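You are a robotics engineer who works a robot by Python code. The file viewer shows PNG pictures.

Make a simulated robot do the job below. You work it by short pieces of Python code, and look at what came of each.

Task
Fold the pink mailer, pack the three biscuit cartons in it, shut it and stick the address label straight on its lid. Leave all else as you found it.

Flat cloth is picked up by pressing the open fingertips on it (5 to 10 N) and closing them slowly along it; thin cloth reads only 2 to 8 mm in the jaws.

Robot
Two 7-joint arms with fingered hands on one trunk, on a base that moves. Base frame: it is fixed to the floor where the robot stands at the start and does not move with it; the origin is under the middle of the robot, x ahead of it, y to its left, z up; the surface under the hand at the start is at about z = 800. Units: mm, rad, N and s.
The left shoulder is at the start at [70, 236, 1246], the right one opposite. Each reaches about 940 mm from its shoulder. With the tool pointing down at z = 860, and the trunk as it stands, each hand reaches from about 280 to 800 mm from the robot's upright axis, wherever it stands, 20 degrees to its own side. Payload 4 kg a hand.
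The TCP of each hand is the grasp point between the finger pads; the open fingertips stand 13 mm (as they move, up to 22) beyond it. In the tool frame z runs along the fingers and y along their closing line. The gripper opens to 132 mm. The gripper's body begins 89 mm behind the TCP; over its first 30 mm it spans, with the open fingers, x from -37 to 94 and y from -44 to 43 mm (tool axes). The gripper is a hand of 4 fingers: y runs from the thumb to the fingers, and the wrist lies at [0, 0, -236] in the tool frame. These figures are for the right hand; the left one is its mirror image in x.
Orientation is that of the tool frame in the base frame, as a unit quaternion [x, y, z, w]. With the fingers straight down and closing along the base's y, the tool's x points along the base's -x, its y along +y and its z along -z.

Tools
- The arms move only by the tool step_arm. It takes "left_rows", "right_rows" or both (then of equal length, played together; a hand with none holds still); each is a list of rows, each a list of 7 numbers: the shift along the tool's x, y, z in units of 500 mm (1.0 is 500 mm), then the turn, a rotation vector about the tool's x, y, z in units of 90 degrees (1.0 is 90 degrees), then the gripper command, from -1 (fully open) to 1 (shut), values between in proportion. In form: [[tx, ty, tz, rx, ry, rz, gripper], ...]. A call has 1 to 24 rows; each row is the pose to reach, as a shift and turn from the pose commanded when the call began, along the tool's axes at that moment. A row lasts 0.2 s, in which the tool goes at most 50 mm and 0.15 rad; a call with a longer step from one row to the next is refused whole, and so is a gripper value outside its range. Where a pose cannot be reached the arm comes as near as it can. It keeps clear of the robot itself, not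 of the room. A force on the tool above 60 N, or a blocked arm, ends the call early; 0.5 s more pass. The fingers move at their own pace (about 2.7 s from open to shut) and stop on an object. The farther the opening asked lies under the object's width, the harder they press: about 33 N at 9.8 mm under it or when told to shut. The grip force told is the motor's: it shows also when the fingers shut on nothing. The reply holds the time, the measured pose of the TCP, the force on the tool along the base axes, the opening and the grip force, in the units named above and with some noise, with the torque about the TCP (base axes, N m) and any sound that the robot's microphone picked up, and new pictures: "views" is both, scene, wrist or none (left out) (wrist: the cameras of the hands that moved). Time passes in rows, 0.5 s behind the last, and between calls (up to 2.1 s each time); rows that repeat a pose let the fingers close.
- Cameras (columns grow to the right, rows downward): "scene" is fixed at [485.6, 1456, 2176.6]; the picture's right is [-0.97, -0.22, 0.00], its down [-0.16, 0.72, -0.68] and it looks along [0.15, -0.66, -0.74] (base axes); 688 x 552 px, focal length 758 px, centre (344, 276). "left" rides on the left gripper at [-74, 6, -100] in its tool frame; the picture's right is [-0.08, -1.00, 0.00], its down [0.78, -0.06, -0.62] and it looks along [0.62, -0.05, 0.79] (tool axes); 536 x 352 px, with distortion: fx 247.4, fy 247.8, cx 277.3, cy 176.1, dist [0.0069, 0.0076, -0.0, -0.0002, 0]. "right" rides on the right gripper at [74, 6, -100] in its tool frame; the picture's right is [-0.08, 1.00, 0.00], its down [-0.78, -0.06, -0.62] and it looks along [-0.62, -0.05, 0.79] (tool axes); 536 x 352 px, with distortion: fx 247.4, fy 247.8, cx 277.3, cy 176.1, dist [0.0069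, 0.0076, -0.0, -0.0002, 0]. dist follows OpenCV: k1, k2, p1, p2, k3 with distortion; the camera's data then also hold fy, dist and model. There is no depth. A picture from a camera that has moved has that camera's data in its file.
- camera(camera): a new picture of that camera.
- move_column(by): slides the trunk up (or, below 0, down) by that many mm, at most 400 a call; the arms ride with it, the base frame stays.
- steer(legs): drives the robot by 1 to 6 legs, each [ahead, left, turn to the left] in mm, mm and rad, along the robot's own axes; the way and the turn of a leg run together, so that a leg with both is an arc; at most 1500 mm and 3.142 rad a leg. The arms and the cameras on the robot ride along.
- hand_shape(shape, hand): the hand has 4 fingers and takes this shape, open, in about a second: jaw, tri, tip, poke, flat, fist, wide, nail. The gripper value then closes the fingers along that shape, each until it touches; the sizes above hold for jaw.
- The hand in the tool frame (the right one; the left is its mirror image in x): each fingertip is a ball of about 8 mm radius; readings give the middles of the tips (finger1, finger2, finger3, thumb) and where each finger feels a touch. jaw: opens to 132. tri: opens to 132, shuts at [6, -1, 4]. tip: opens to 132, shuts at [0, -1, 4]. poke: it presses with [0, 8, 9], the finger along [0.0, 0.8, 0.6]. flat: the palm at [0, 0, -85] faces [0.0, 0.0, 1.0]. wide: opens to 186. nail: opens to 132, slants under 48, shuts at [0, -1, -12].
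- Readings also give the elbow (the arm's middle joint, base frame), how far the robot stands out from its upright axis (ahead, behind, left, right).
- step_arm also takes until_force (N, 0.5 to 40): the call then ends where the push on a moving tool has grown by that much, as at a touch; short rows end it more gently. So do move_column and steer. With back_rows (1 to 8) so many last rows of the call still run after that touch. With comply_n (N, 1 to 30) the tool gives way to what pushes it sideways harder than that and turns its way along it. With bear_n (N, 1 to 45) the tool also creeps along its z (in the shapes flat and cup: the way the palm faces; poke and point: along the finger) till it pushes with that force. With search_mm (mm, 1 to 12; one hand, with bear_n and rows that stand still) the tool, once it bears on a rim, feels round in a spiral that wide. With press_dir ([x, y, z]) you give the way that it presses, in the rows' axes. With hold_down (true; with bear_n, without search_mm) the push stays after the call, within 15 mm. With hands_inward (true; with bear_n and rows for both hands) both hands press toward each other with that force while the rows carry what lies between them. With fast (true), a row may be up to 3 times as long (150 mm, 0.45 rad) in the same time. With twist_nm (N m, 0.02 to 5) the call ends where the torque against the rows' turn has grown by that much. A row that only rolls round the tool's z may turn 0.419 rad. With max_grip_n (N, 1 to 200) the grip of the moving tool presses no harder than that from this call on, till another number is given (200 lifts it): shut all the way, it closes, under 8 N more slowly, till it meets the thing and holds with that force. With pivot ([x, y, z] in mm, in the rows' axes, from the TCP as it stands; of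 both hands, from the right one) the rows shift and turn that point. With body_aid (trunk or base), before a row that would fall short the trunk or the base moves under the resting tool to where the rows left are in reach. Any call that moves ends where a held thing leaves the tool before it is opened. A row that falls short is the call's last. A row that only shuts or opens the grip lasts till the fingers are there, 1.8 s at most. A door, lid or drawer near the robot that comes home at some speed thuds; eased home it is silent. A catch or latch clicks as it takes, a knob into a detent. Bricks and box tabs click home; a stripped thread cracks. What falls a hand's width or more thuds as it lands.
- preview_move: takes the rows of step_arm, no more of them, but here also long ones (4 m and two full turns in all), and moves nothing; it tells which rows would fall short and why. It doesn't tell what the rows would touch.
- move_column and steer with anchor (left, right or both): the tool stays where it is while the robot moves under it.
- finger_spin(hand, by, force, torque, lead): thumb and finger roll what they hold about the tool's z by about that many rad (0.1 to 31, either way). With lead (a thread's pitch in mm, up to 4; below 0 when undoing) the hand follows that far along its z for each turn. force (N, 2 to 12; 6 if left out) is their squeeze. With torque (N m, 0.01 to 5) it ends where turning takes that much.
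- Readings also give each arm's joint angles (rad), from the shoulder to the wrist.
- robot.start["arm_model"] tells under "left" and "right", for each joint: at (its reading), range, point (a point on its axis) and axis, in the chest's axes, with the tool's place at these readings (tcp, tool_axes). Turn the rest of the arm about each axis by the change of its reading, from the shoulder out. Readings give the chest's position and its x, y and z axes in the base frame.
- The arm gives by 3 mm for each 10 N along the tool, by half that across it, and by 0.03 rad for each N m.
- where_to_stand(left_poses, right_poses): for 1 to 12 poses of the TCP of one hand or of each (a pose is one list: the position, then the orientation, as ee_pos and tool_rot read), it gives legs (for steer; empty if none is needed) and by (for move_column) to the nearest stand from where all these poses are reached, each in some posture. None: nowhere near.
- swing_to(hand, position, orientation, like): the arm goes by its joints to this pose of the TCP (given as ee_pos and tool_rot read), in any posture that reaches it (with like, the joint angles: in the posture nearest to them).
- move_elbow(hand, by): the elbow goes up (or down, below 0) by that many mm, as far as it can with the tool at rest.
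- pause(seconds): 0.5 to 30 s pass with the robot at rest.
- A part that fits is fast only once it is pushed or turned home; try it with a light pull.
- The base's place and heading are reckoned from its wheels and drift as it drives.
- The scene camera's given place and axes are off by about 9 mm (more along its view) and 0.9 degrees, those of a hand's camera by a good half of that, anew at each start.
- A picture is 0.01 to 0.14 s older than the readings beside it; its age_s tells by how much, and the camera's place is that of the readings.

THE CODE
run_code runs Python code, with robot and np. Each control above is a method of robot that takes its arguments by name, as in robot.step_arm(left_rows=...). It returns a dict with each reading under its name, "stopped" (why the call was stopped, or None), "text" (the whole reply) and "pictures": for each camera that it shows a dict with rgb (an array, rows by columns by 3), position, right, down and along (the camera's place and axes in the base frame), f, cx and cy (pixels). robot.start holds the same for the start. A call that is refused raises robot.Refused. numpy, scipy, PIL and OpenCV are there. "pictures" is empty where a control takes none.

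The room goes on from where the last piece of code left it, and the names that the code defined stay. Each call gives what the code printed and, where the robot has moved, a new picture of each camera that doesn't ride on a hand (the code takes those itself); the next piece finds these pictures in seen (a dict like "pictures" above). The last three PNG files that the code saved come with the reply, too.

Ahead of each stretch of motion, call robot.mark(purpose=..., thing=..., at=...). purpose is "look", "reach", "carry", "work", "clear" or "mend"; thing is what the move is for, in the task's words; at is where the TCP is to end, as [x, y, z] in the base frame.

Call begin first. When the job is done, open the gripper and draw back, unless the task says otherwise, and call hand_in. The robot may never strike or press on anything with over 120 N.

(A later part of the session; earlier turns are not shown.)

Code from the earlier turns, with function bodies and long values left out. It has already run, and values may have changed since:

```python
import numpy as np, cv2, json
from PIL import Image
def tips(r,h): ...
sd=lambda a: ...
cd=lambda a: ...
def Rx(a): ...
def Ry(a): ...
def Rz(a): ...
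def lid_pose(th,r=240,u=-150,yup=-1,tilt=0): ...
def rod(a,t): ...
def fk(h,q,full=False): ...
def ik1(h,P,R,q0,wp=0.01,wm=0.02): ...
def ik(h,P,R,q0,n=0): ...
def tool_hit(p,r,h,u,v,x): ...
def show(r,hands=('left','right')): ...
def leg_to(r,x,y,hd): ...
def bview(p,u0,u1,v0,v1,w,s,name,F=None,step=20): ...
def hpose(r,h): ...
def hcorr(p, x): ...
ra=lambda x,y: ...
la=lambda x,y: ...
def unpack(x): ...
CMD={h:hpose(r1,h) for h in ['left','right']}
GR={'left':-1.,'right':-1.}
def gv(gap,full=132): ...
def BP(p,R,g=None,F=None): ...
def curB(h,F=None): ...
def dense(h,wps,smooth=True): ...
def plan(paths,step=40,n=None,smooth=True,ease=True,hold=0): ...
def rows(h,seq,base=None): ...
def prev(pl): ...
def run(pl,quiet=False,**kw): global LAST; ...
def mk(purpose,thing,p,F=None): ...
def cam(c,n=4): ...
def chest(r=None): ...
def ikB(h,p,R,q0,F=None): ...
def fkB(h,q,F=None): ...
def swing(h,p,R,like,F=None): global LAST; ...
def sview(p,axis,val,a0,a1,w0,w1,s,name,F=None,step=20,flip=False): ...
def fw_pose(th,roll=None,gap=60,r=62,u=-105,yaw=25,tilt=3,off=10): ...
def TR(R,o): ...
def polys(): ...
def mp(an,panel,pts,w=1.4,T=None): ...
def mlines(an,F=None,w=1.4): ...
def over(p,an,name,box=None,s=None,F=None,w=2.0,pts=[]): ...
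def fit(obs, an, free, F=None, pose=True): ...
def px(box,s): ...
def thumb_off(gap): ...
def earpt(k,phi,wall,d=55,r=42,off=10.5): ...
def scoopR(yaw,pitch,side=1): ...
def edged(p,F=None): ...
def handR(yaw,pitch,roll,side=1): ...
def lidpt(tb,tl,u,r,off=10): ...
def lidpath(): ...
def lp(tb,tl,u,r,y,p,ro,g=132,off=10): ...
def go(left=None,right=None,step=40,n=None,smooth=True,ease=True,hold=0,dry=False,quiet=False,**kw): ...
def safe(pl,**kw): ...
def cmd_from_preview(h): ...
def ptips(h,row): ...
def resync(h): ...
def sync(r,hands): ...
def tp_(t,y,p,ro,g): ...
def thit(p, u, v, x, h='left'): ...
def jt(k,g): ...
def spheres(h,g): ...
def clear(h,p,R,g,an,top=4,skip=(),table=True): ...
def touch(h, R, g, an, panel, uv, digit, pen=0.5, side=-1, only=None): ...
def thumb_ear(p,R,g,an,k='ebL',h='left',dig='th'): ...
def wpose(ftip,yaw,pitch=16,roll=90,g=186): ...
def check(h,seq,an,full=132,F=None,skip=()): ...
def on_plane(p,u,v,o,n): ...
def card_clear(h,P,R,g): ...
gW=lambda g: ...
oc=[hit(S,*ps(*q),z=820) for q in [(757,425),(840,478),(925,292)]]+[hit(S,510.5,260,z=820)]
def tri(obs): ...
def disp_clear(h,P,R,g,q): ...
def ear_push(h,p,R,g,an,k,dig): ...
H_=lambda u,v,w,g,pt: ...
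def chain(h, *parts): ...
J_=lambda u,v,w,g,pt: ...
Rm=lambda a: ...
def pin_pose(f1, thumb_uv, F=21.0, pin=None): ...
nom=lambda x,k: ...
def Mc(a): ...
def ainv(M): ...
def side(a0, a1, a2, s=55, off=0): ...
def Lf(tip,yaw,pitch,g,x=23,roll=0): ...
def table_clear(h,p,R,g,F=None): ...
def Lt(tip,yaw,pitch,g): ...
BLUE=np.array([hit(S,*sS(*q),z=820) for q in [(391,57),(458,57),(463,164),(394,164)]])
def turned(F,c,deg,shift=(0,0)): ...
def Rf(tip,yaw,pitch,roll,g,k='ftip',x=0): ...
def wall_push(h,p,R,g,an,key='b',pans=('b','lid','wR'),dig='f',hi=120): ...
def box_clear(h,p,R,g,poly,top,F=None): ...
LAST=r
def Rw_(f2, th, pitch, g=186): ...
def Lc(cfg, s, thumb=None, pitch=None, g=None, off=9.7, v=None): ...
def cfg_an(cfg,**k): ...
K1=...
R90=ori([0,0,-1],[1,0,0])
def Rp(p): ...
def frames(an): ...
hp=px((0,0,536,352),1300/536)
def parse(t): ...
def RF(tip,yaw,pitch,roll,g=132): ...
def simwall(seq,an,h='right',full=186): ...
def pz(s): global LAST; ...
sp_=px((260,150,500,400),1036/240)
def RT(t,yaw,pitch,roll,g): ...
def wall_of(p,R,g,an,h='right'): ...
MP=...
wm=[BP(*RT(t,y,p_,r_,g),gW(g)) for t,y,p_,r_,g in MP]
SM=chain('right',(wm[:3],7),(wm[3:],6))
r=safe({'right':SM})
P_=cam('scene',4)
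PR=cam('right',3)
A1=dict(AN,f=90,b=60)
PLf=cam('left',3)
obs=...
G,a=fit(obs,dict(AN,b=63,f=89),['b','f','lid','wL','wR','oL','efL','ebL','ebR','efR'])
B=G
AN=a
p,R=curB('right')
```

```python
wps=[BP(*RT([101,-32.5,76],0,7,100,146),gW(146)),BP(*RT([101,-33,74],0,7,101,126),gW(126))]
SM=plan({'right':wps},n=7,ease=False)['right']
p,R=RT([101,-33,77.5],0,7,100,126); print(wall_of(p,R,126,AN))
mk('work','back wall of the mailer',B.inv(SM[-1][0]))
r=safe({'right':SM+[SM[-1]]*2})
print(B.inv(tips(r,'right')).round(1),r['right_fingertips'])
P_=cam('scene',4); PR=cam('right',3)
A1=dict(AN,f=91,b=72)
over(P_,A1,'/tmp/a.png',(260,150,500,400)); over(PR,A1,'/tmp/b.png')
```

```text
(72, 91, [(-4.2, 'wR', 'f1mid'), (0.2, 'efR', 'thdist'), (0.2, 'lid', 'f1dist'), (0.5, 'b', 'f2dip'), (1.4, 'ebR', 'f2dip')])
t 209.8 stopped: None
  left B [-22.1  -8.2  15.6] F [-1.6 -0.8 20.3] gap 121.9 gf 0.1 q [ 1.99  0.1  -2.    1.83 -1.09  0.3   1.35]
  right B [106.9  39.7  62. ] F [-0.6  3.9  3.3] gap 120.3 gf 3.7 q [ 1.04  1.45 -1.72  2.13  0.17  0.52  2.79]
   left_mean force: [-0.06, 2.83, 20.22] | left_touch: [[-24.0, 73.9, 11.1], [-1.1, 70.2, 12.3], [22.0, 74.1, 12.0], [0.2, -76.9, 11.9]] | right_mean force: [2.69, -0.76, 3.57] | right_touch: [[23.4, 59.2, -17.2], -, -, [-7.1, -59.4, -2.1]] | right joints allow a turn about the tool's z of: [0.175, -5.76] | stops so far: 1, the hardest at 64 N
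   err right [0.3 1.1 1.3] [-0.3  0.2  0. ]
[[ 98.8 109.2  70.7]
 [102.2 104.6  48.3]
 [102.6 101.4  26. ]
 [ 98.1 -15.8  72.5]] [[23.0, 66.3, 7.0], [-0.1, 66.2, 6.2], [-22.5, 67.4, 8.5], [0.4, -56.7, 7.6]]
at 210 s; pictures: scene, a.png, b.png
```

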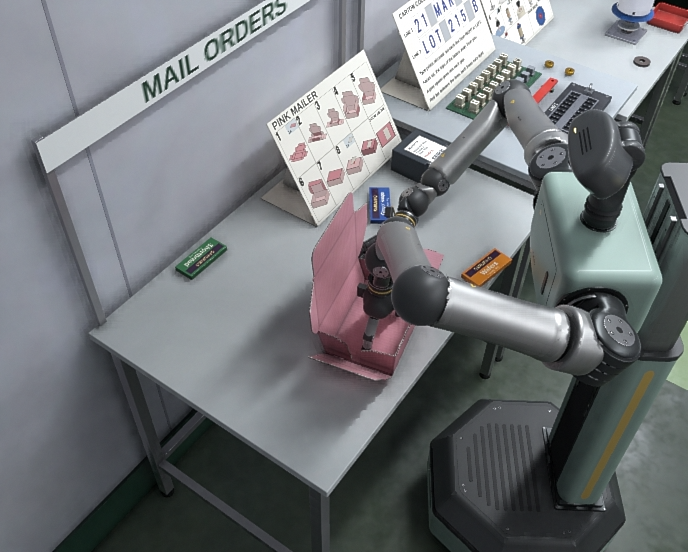

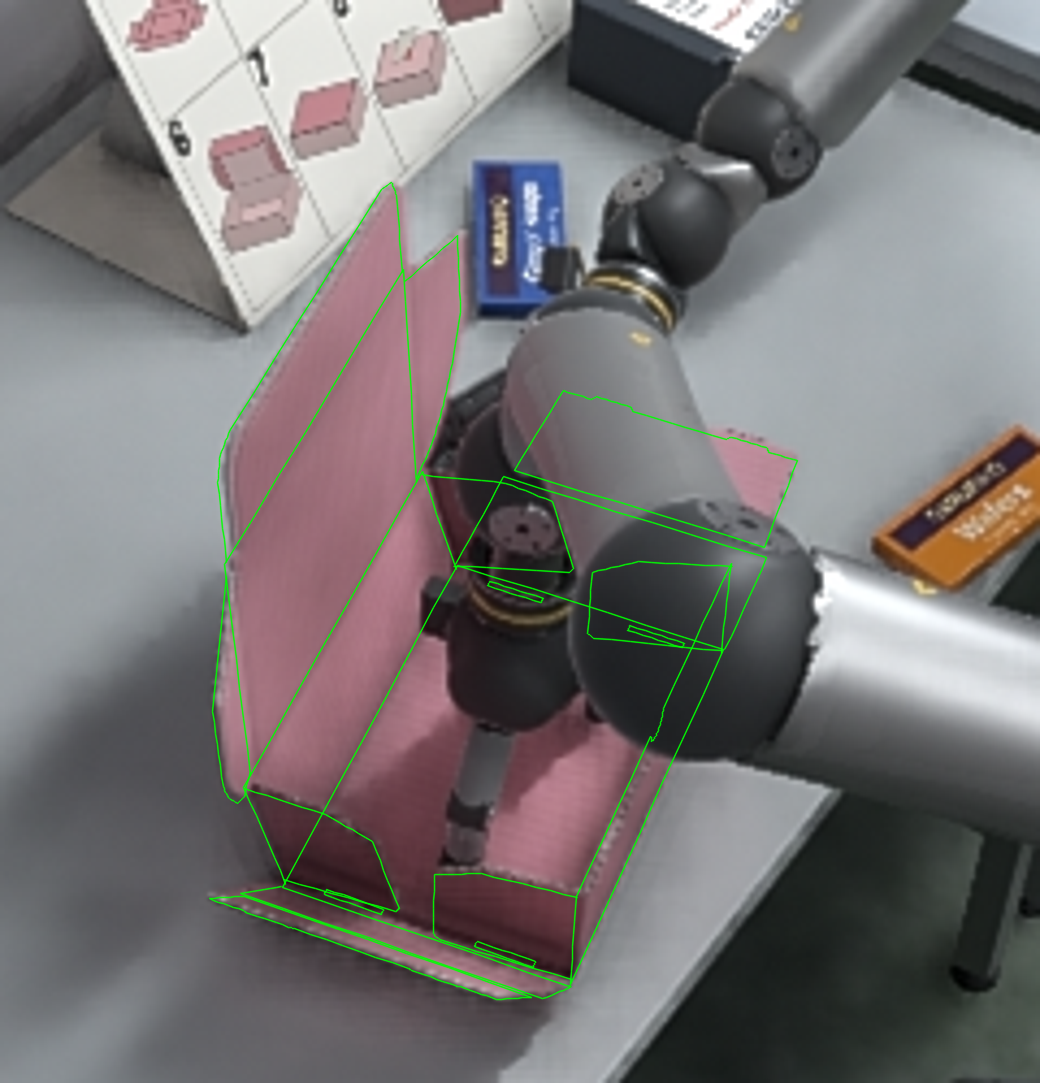

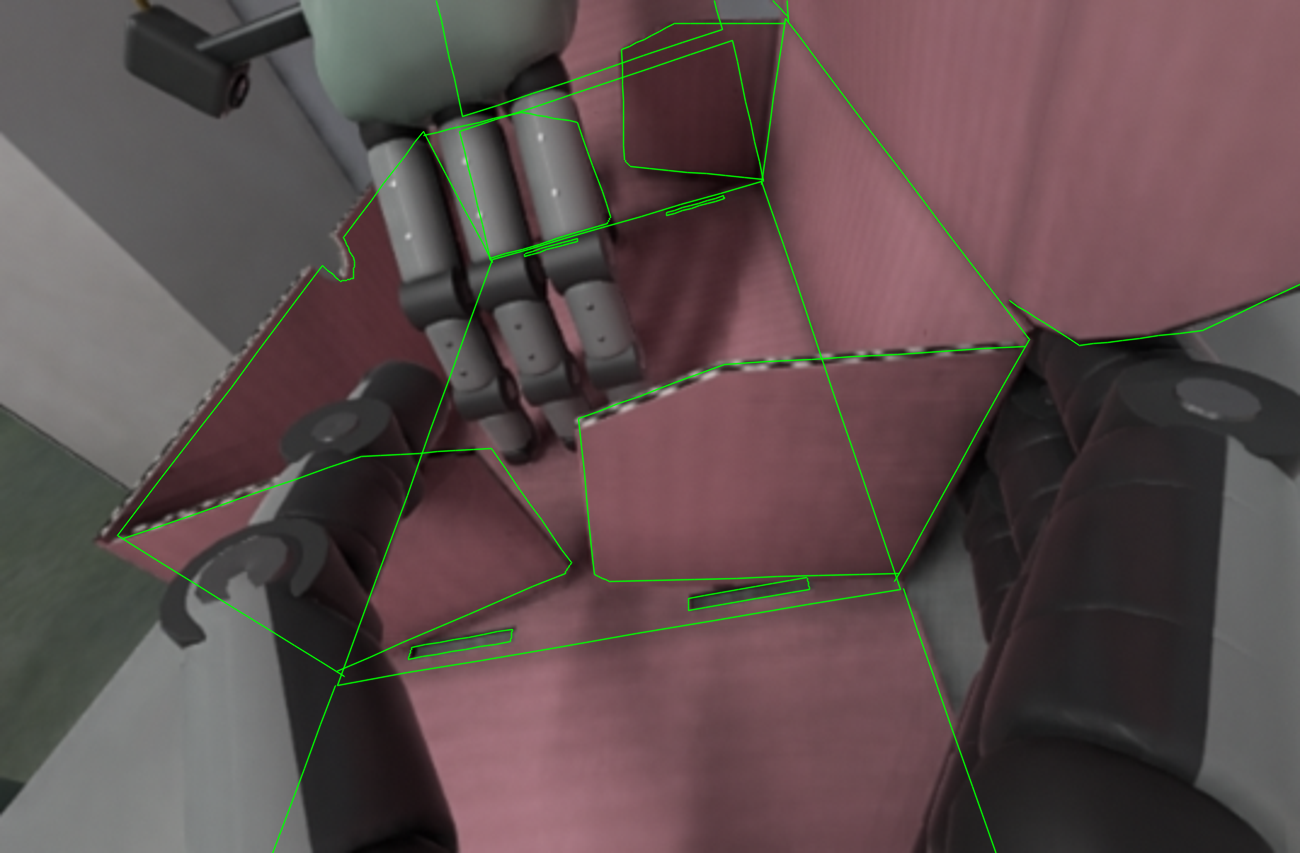

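```python
AN=dict(AN,b=73.5,f=89.5)
pR,RR=curB('right'); pL,RL=curB('left')
seqR=plan({'right':[BP(pR+[0,0.7,-2.0],RR,GR['right'])]},n=2)['right']
wl=[BP([pL[0],pL[1],30],RL,gW(124)),BP([-30,-14,85],R90,gW(122)),BP([-100,-28,172],R90,gW(105)),BP([-215,-28,182],Rp(72),gW(88)),BP([-292,-28,130],Rp(52),gW(74)),BP(K1[0][0],K1[0][1],gW(70))]
SL=chain('left',(wl[:1],2),(wl[1:],14))
print(check('left',SL,AN,186)[:6])
for p,R,g in SL: print(B.inv(p).round(0),round((1-g)/2*186))
seqL=[(CMD['left'][0],CMD['left'][1],GR['left'])]*2+SL[:4]
mk('reach','left side wall of the mailer',K1[0][0])
r=safe({'left':seqL,'right':seqR+[seqR[-1]]*4})
print(B.inv(tips(r,'right')).round(1),r['right_fingertips'])
P_=cam('scene',4); PR=cam('right',3)
over(P_,AN,'/tmp/a.png',(260,150,500,400)); over(PR,AN,'/tmp/b.png')
```

```text
[(0, 2.8, 'base', 'f1tip'), (15, 9.6, 'iL', 'f1dip'), (1, 13.8, 'base', 'f1tip'), (2, 15.0, 'efL', 'thtip'), (14, 16.9, 'iL', 'f1tip'), (3, 23.2, 'efL', 'thtip')]
[-23. -10.  19.] 123
[-23. -10.  30.] 124
[-26. -12.  65.] 123
[-34. -15.  98.] 120
[-50. -18. 129.] 115
[-72. -23. 155.] 110
[-101.  -28.  172.] 105
[-135.  -30.  177.] 99
[-170.  -30.  180.] 95
[-205.  -28.  182.] 90
[-236.  -28.  178.] 85
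[-266.  -28.  164.] 81
[-288.  -28.  143.] 77
[-291.  -28.  122.] 73
[-284.  -28.   95.] 72
[-267.  -28.   65.] 70
t 212.0 stopped: stopped in row 6 (right hand): the held thing left the tool; the commanded pose is now the measured one
  left B [-26.4  -9.4  55.3] F [ 0.  -0.2 -1.5] gap 119.7 gf 0.1 q [ 2.07  0.13 -1.96  1.86 -1.12  0.38  1.36]
  right B [106.9  39.6  58.8] F [ 0.3  0.4 -0.5] gap 124.1 gf 0.0 q [ 1.03  1.45 -1.72  2.13  0.17  0.52  2.78]
   right_touch: [[28.4, 51.2, -48.8], -, -, -] | left joints allow a turn about the tool's z of: [4.712, -1.745] | right joints allow a turn about the tool's z of: [0.175, -5.76] | stops so far: 1, the hardest at 64 N | stopped in row 6 (right hand): the held thing left the tool; the commanded pose is now the measured one
   err left [-1.   2.6 -1.7] [-0.4  0.   0.1]
   err right [-0.7  1.3  0. ] [-0.2  0.  -0. ]
[[100.6 115.5  66. ]
 [103.2 108.7  44. ]
 [106.7 105.1  22.2]
 [101.7 -31.4  72.8]] [[22.6, 72.9, 5.4], [-0.5, 70.6, 5.5], [-22.8, 71.3, 4.6], [0.4, -72.5, 3.4]]
at 212 s; pictures: scene, a.png, b.png
```

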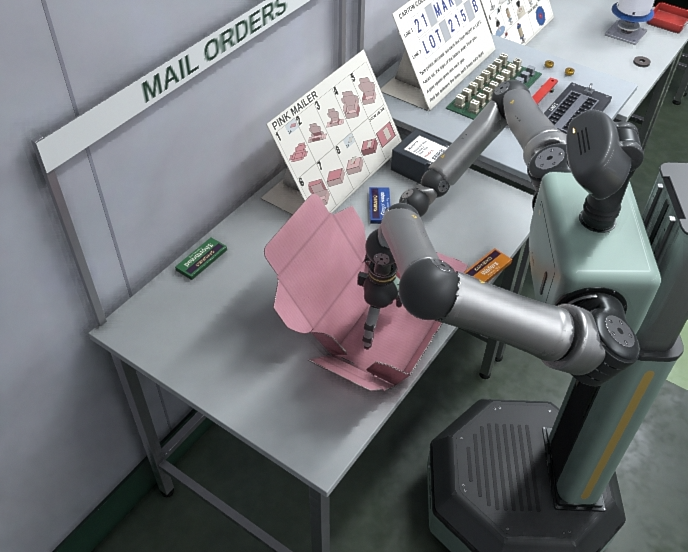

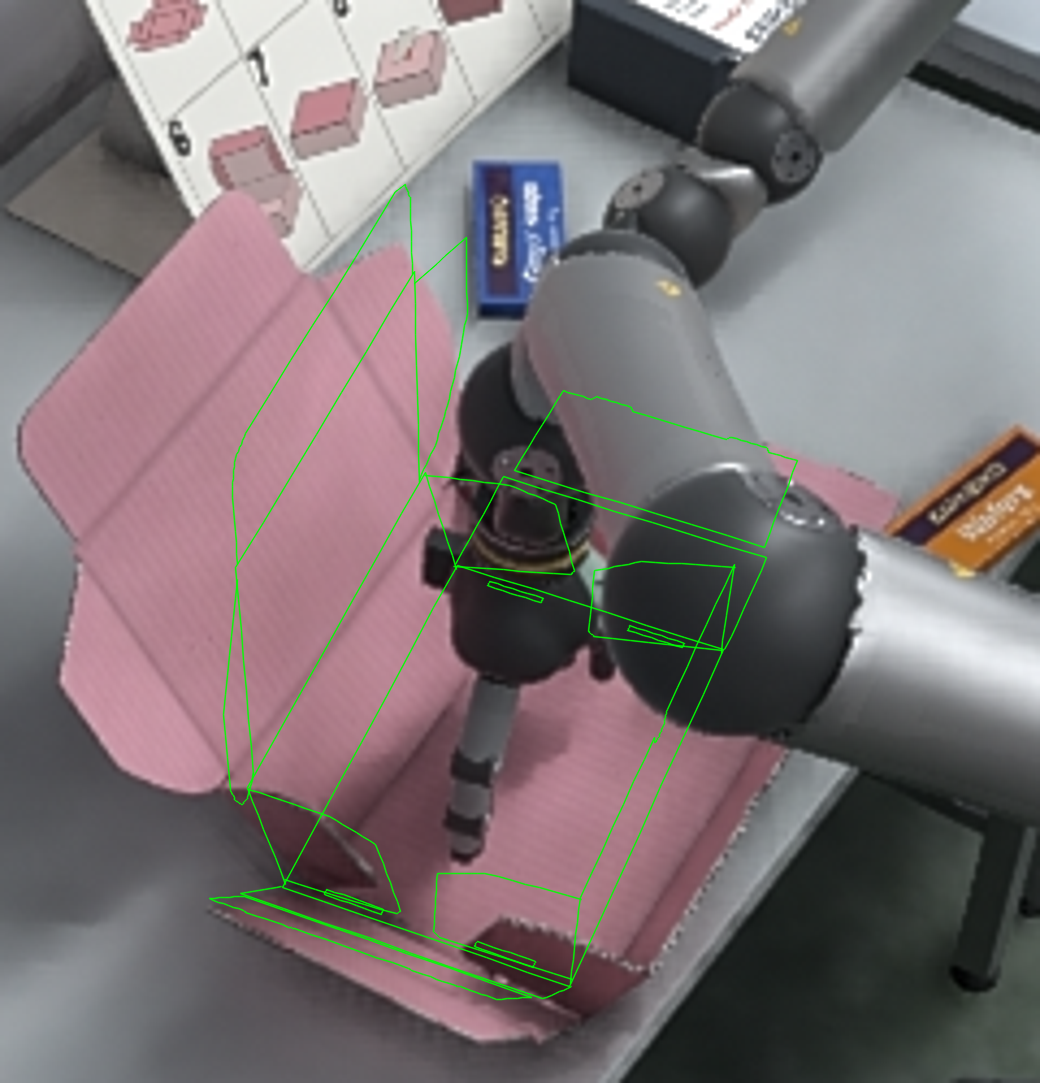

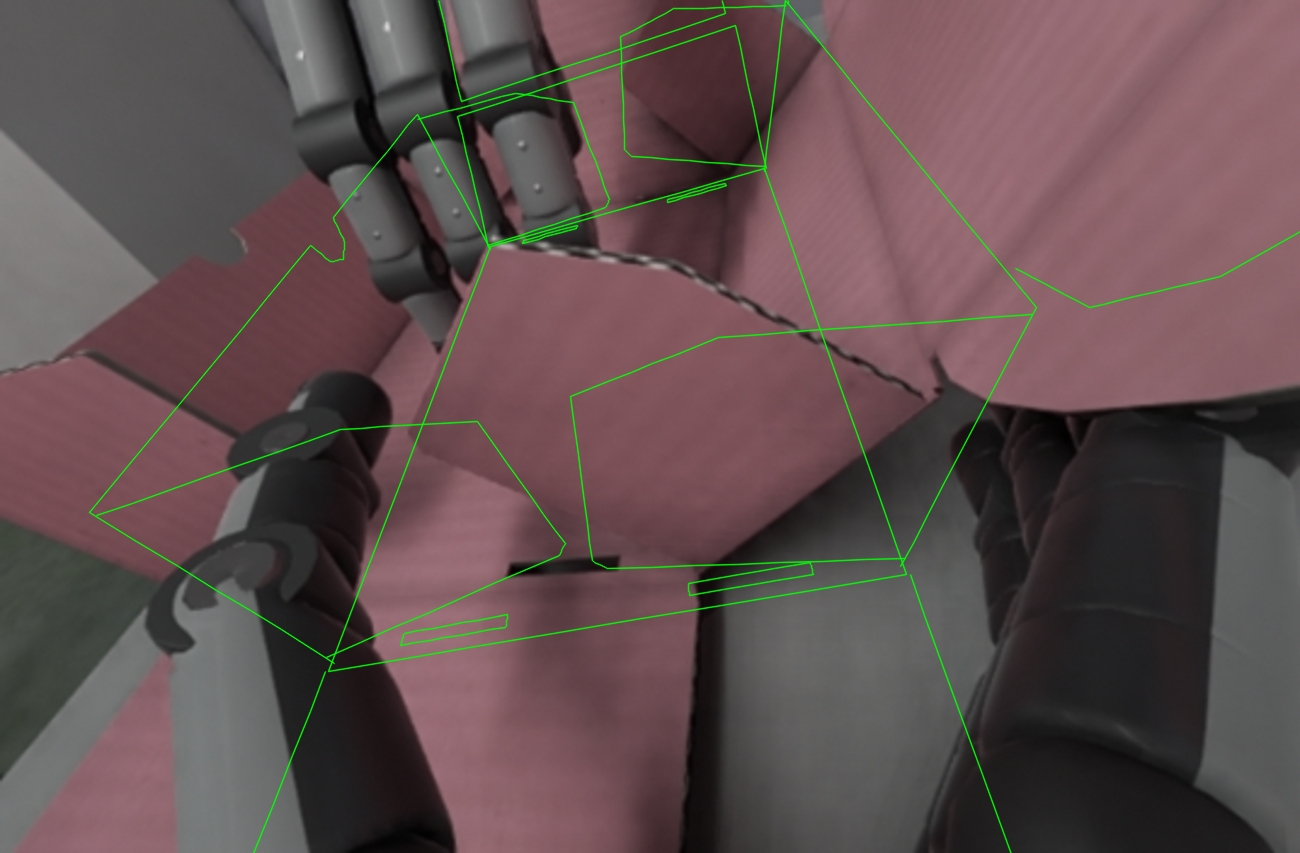

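```python
for h in ('left','right'): resync(h)
GR['left']=gW(120); 
PLf=cam('left',3)
Image.fromarray(P_['rgb']).crop((250,180,530,410)).resize((1260,1035),Image.BICUBIC).save('/tmp/a.png')
Image.fromarray(PR['rgb']).resize((1300,854),Image.BICUBIC).save('/tmp/b.png')
Image.fromarray(PLf['rgb']).resize((1300,854),Image.BICUBIC).save('/tmp/c.png')
```

```text
at 212 s; pictures: scene, a.png, b.png, c.png
```

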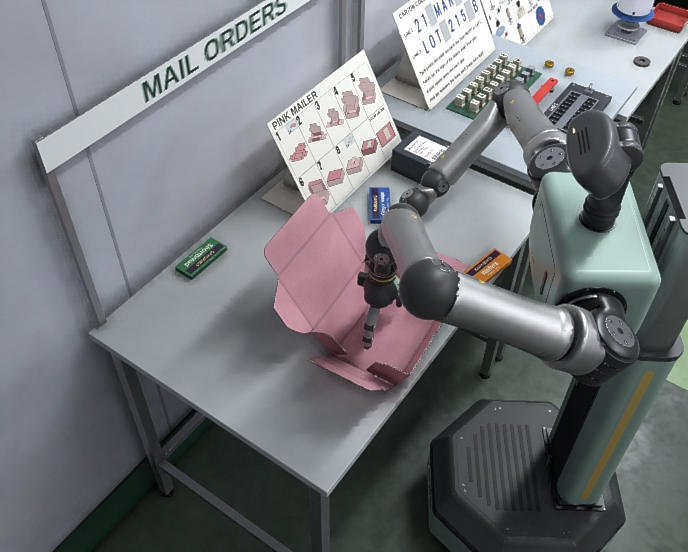

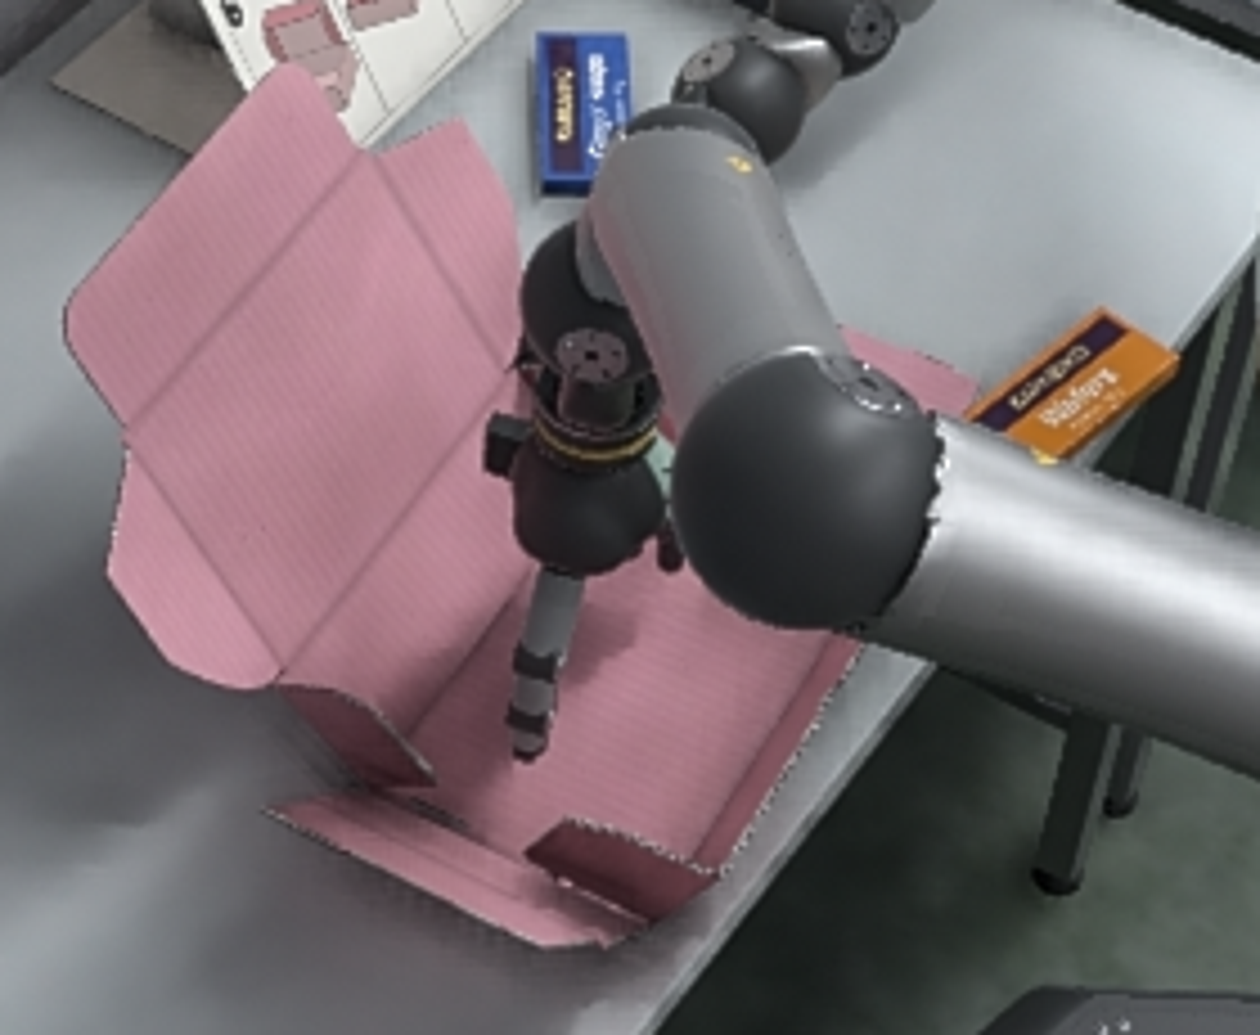

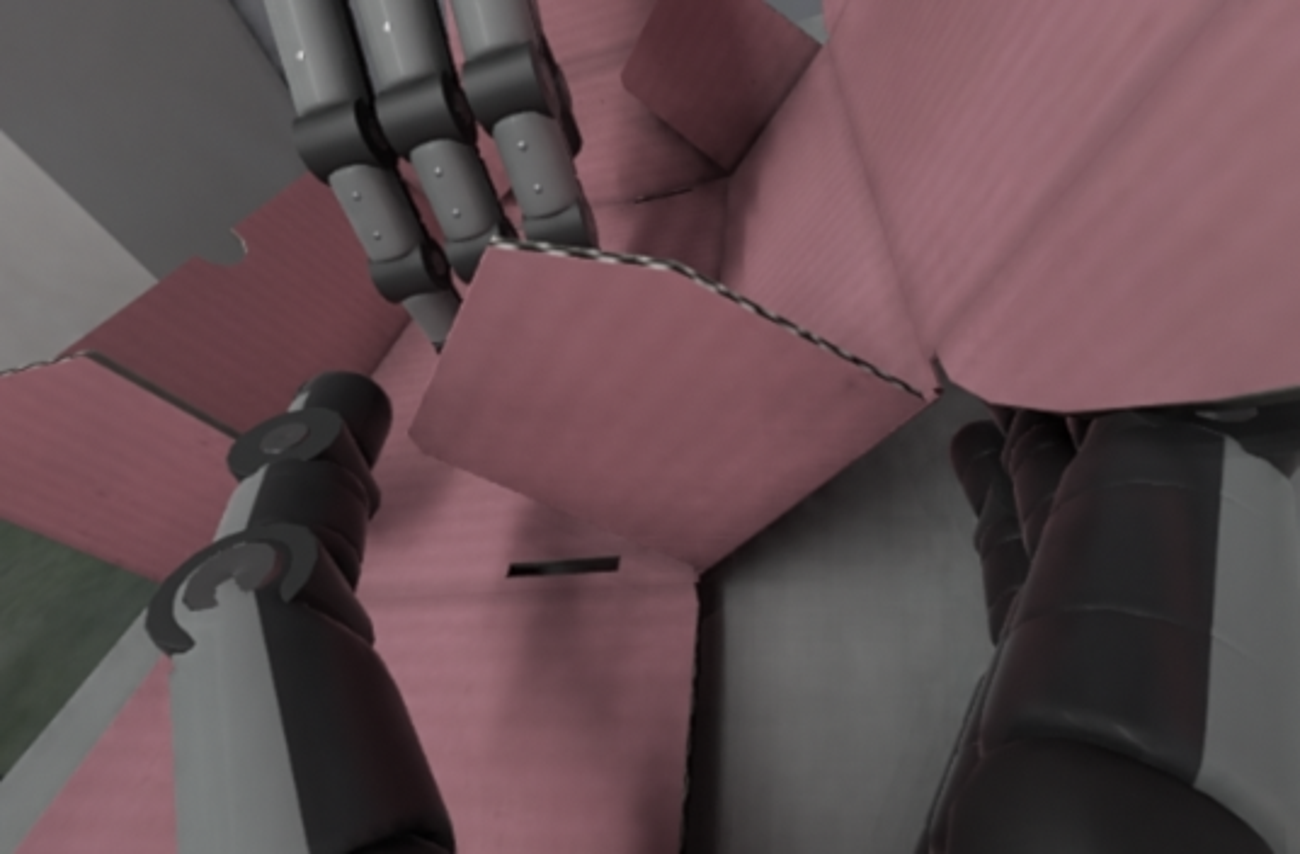

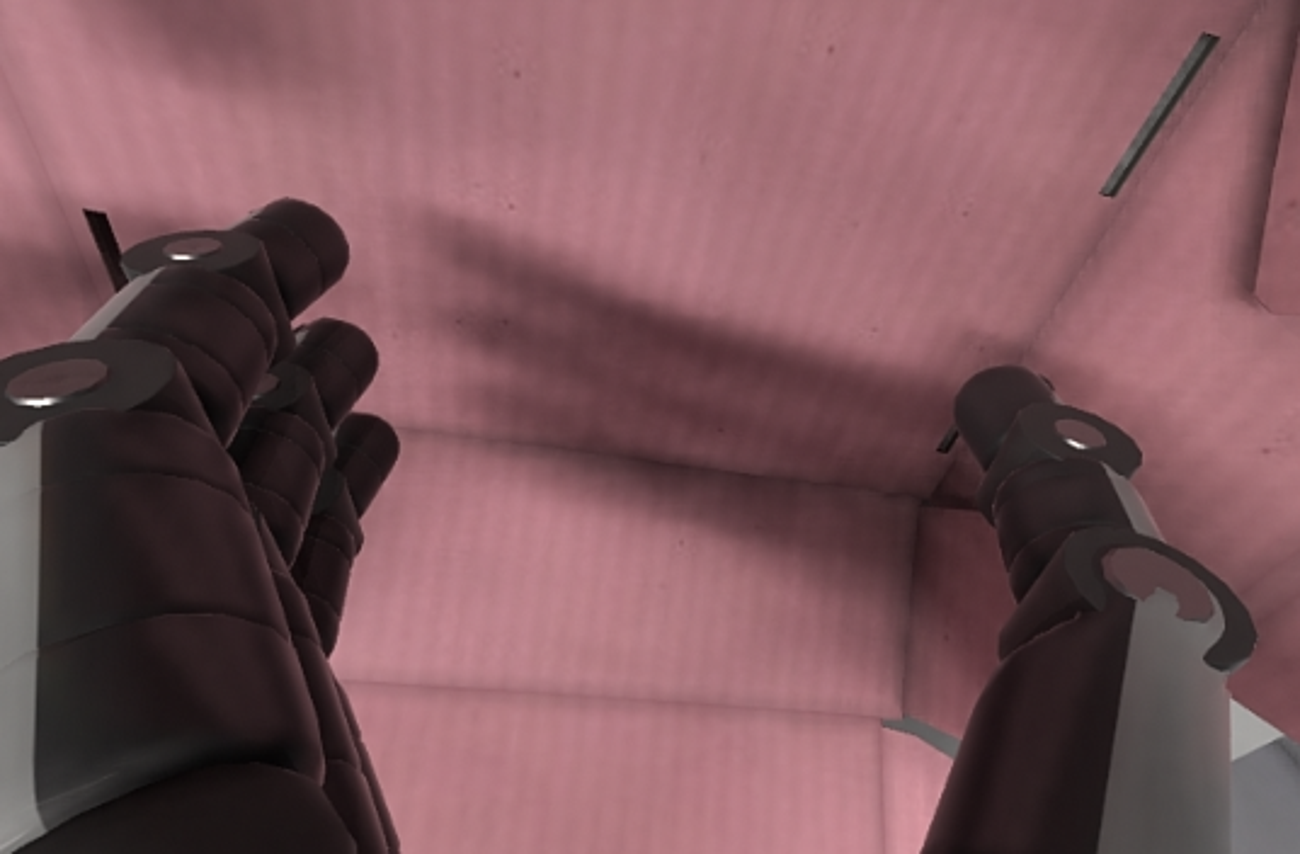

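```python
sp_=px((250,180,530,410),4.5)
obs=[(PR,'base',(116.4,25.8),hp(509,570)),(PR,'base',(116.4,57.8),hp(619,563)),(PR,'base',(-116.4,25.8),hp(634,201)),(PR,'base',(-116.4,57.8),hp(691,190)),
(PR,'efR',(194.3,-136),hp(88,353)),(PR,'f',(10,-152.8),hp(195,257)),
(PR,'ebR',(194.3,136),hp(493,242)),(PR,'ebR',(169.8,147.8),hp(672,265)),(PR,'ebR',(194.3,86),hp(409,434)),(PR,'b',(119.8,152.8),hp(938,394)),(PR,'ebL',(-194.3,86),hp(621,75)),(PR,'wR',(133,162),hp(992,404)),(PR,'wR',(150,177),hp(1075,412)),
(PLf,'base',(-116.4,-57.8),hp(1211,35)),(PLf,'base',(-116.4,-25.8),hp(1107,195)),(PLf,'base',(-116.4,57.8),hp(942,452)),(PLf,'base',(116.4,-57.8),hp(95,211)),(PLf,'b',(-119.8,152.8),hp(903,717)),(PLf,'efL',(-194.3,-86),hp(1270,314)),
(P_,'lid',(-111.5,307.4),sp_(122,434)),(P_,'lid',(111.5,307.4),sp_(362,146)),(P_,'wR',(177.3,277.7),sp_(462,118)),(P_,'wL',(-177.3,277.7),sp_(108,568)),
(P_,'iL',(-276.9,72.8),sp_(262,808)),(P_,'f',(-119.8,-152.8),sp_(722,876)),(P_,'efL',(-194.3,-136),sp_(566,820)),(P_,'iR',(276.9,-72.8),sp_(982,386))]
Bprev=B
G,a=fit(obs,dict(AN,b=50,f=65),['b','f','lid','wL','wR','oL','efL','ebL','ebR','efR','tilt'])
B=G; AN=a
over(P_,AN,'/tmp/a.png',(250,180,530,410)); over(PR,AN,'/tmp/b.png'); over(PLf,AN,'/tmp/c.png')
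print(np.degrees(B.ang),B.c,'orange',B.inv(np.array(oc)).round(0),'blue',B.inv(np.array(BLUE)).round(0))
print([np.round(edged(np.array(x,float)),0) for x in [(-122,-79,0),(122,-79,0),(277,-73,0),(0,0,0)]])
for h in ('left','right'):
    p,R=hpose(LAST,h); print(h,B.inv(p).round(1),clear(h,B.inv(p),B.R.T@R,LAST[h+'_finger_gap'],AN,4))
```

```text
res [  38.6   -2.5   37.4   -5.4   11.4   -1.7   10.8   -4.1    9.9   12.2
   22.1   22.3   19.    16.8    7.5    2.5   41.7    9.3   11.8  -23.1
    5.3    8.2    3.3  -26.     8.5  -35.6  -19.5   25.9   -9.1   16.3
    2.7    9.6  -13.3 -149.7   17.7   11.7    0.8    2.5   10.2    1.3
    7.9    1.3    6.     1.2   -0.7    2.8   -1.    -0.5    0.9    7.8
    7.9   -1.4  -12.3    3.9]
shift [-16.4 -14.4   0. ] turn -5.42 {'b': 54.4, 'f': 50.5, 'lid': 11.6, 'wL': -6.0, 'wR': 7.4, 'oL': 49.7, 'efL': 87.2, 'ebL': 73.9, 'ebR': 92.7, 'efR': 96.4, 'tilt': -3.2}
-15.914765381974998 [627.97630703 366.61271347 800.        ] orange [[ 242.  -98.   20.]
 [ 230. -146.   20.]
 [ 368. -138.   20.]
 [ 347. -187.   20.]] blue [[422. 245.  20.]
 [449. 197.  20.]
 [335. 137.  20.]
 [309. 185.  20.]]
[array([-281.,  -39.]), array([-523.,  -68.]), array([-676.,  -93.]), array([-392., -132.])]
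left [-10.5   4.   55.3] [(40.6, 'efL', 'thtip'), (41.6, 'base', 'f3tip'), (41.9, 'table', 'f3tip'), (45.3, 'efR', 'f1tip')]
right [117.6  65.4  58.8] [(5.6, 'wR', 'f1mid'), (6.8, 'lid', 'f1tip'), (9.0, 'iR', 'box'), (10.1, 'b', 'f1tip')]
at 212 s; pictures: a.png, b.png, c.png
```

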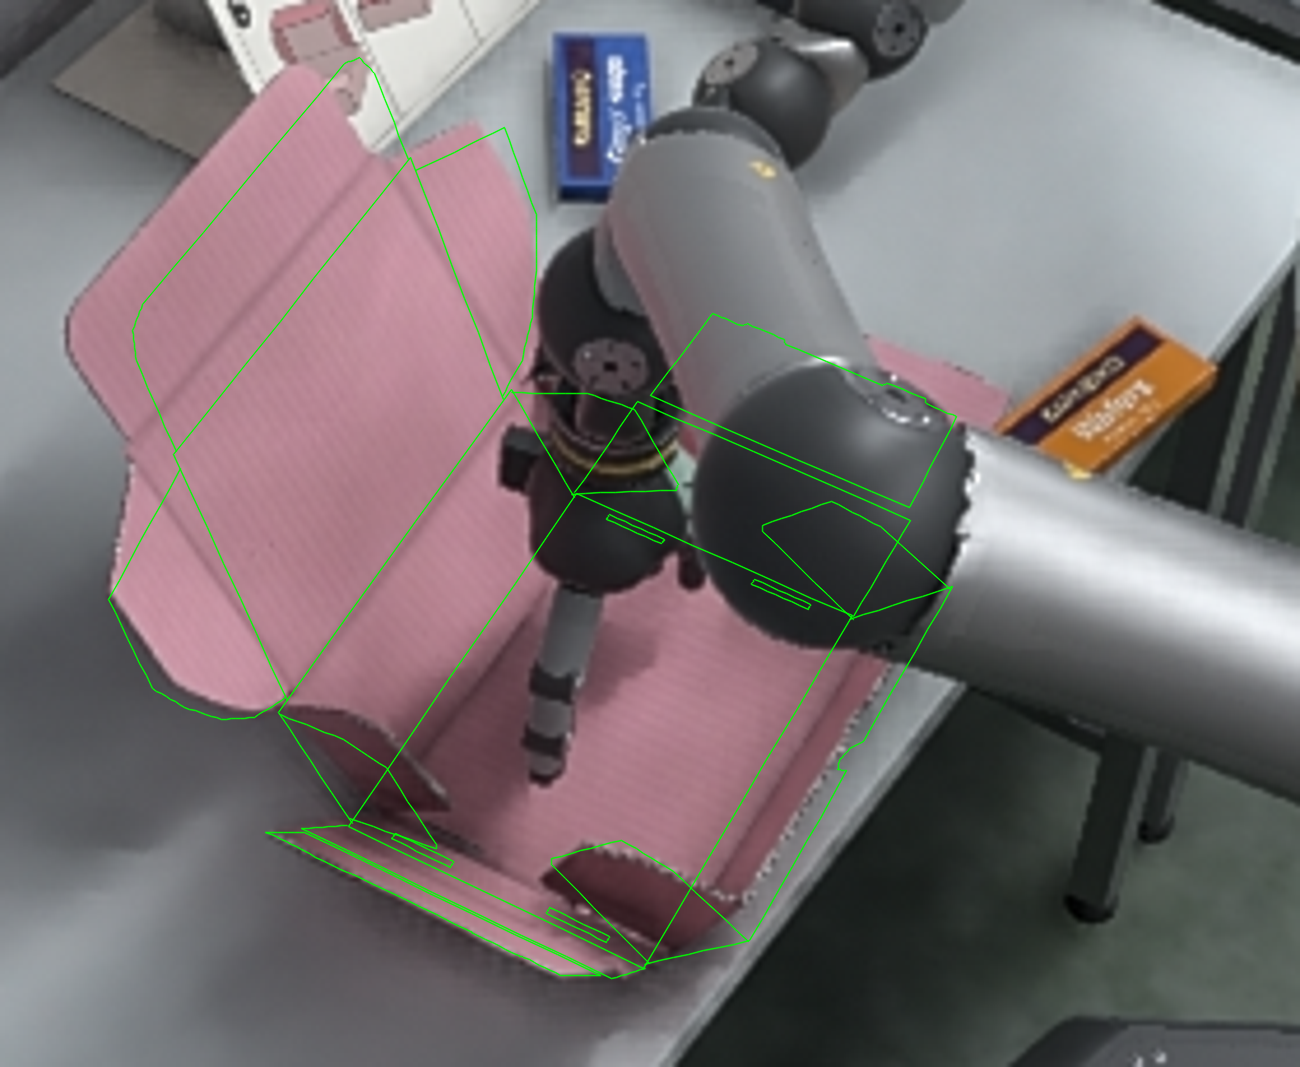

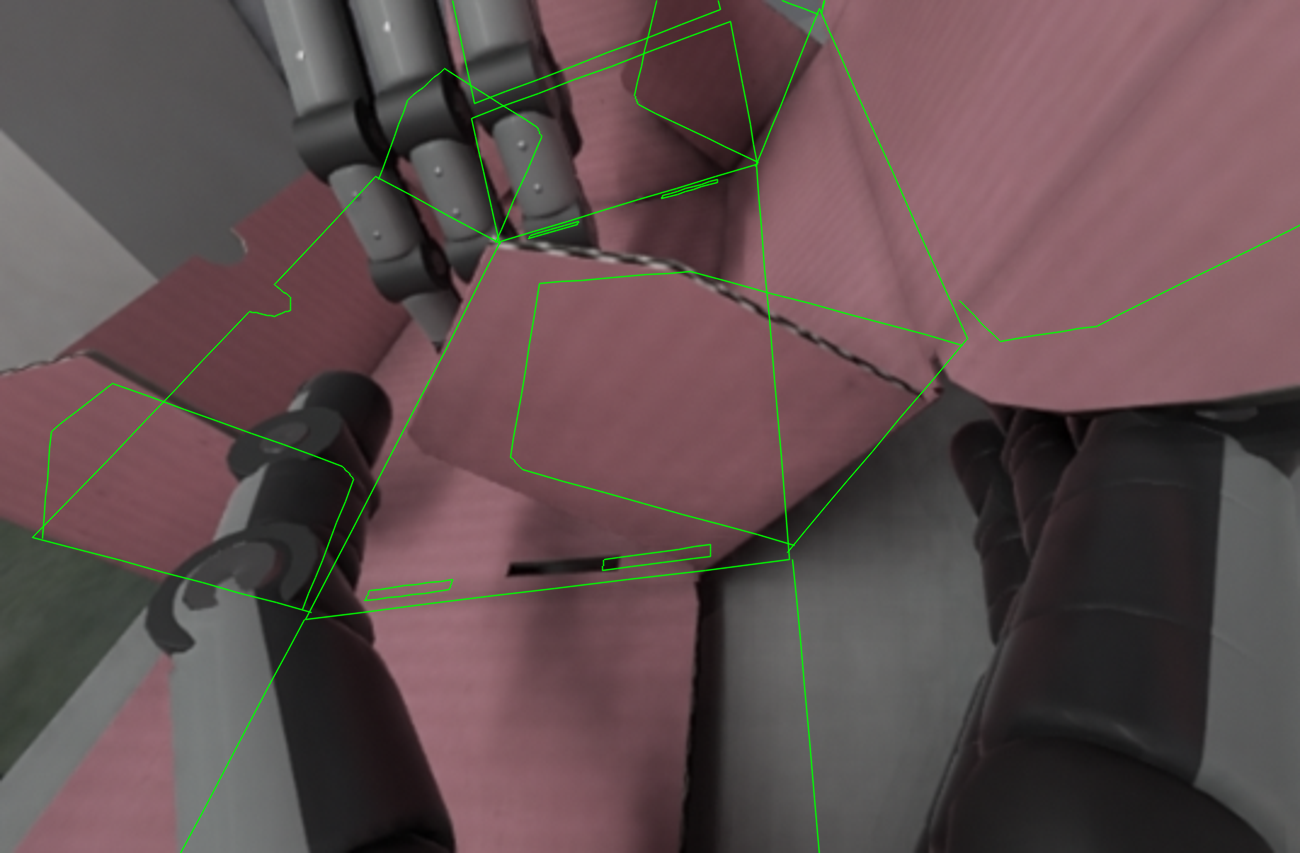

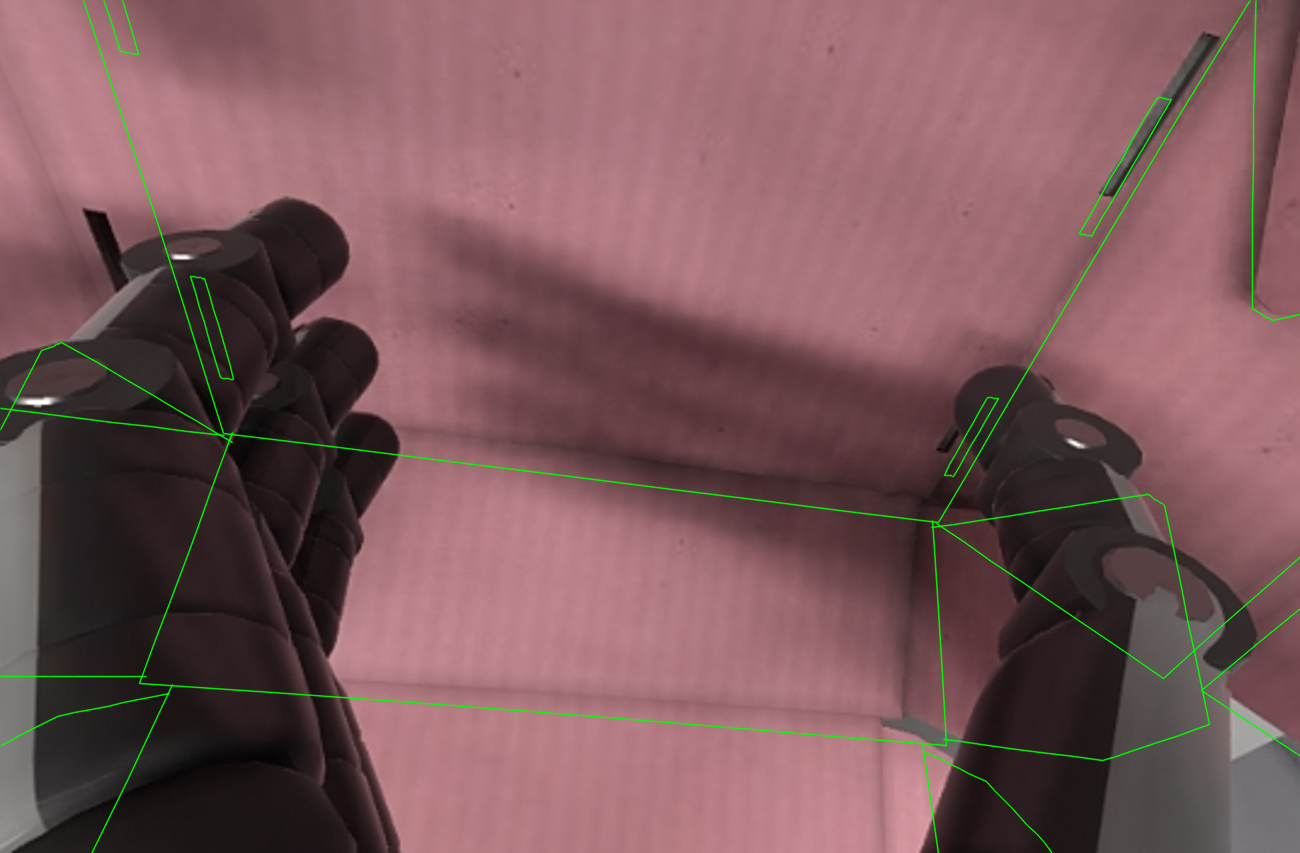

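```python
obs[16]=(PLf,'base',(116.4,25.8),hp(95,211))
B=Bprev
G,a=fit(obs,dict(AN,b=50,f=65,tilt=0),['b','f','lid','wL','wR','oL','efL','ebL','ebR','efR','tilt'])
B=G; AN=a
over(P_,AN,'/tmp/a.png',(250,180,530,410)); over(PR,AN,'/tmp/b.png'); over(PLf,AN,'/tmp/c.png')
print(np.degrees(B.ang),B.c,'orange',B.inv(np.array(oc)).round(0),'blue',B.inv(np.array(BLUE)).round(0))
print([np.round(edged(np.array(x,float)),0) for x in [(-122,-79,0),(122,-79,0),(277,-73,0),(0,0,0)]])
for h in ('left','right'):
    p,R=hpose(LAST,h); print(h,B.inv(p).round(1),clear(h,B.inv(p),B.R.T@R,LAST[h+'_finger_gap'],AN,4))
```

```text
res [ 10.3   4.9  10.1   5.6   0.7  -0.7   0.8  -0.7   1.8   2.3  -1.9   1.4
   9.9  12.3  -0.3  10.8  20.    2.2  -3.7   6.9   0.9   2.9 -12.1   6.1
  -1.1   6.9   6.6  -0.9   4.3  -0.8   1.8  -1.6  14.1   0.8   5.2  -0.5
   1.2   1.7  -3.1   1.6  -3.9   3.8  -1.1   2.4  -0.3  -0.6  -0.7  -0.3
   1.4  -1.3   3.5  -5.3  -2.9   1.6]
shift [-11.4 -30.3   0. ] turn -6.63 {'b': 50.3, 'f': 60.2, 'lid': 1.7, 'wL': 22.1, 'wR': 14.1, 'oL': 47.0, 'efL': 82.5, 'ebL': 70.2, 'ebR': 97.5, 'efR': 99.3, 'tilt': 2.3}
-17.121049254296118 [611.4119363  364.63147737 800.        ] orange [[ 238.  -77.   20.]
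 [ 226. -126.   20.]
 [ 364. -115.   20.]
 [ 344. -165.   20.]] blue [[410. 269.  20.]
 [438. 221.  20.]
 [325. 159.  20.]
 [298. 207.  20.]]
[array([-287.,  -27.]), array([-530.,  -51.]), array([-683.,  -72.]), array([-400., -118.])]
left [-17.3  19.   55.3] [(36.2, 'base', 'f1tip'), (40.7, 'efL', 'thtip'), (41.9, 'table', 'f3tip'), (44.9, 'b', 'f3tip')]
right [109.4  83.1  58.8] [(1.7, 'wR', 'f1pip'), (2.9, 'lid', 'f1dip'), (11.2, 'table', 'box'), (12.1, 'iR', 'box')]
at 212 s; pictures: a.png, b.png, c.png
```

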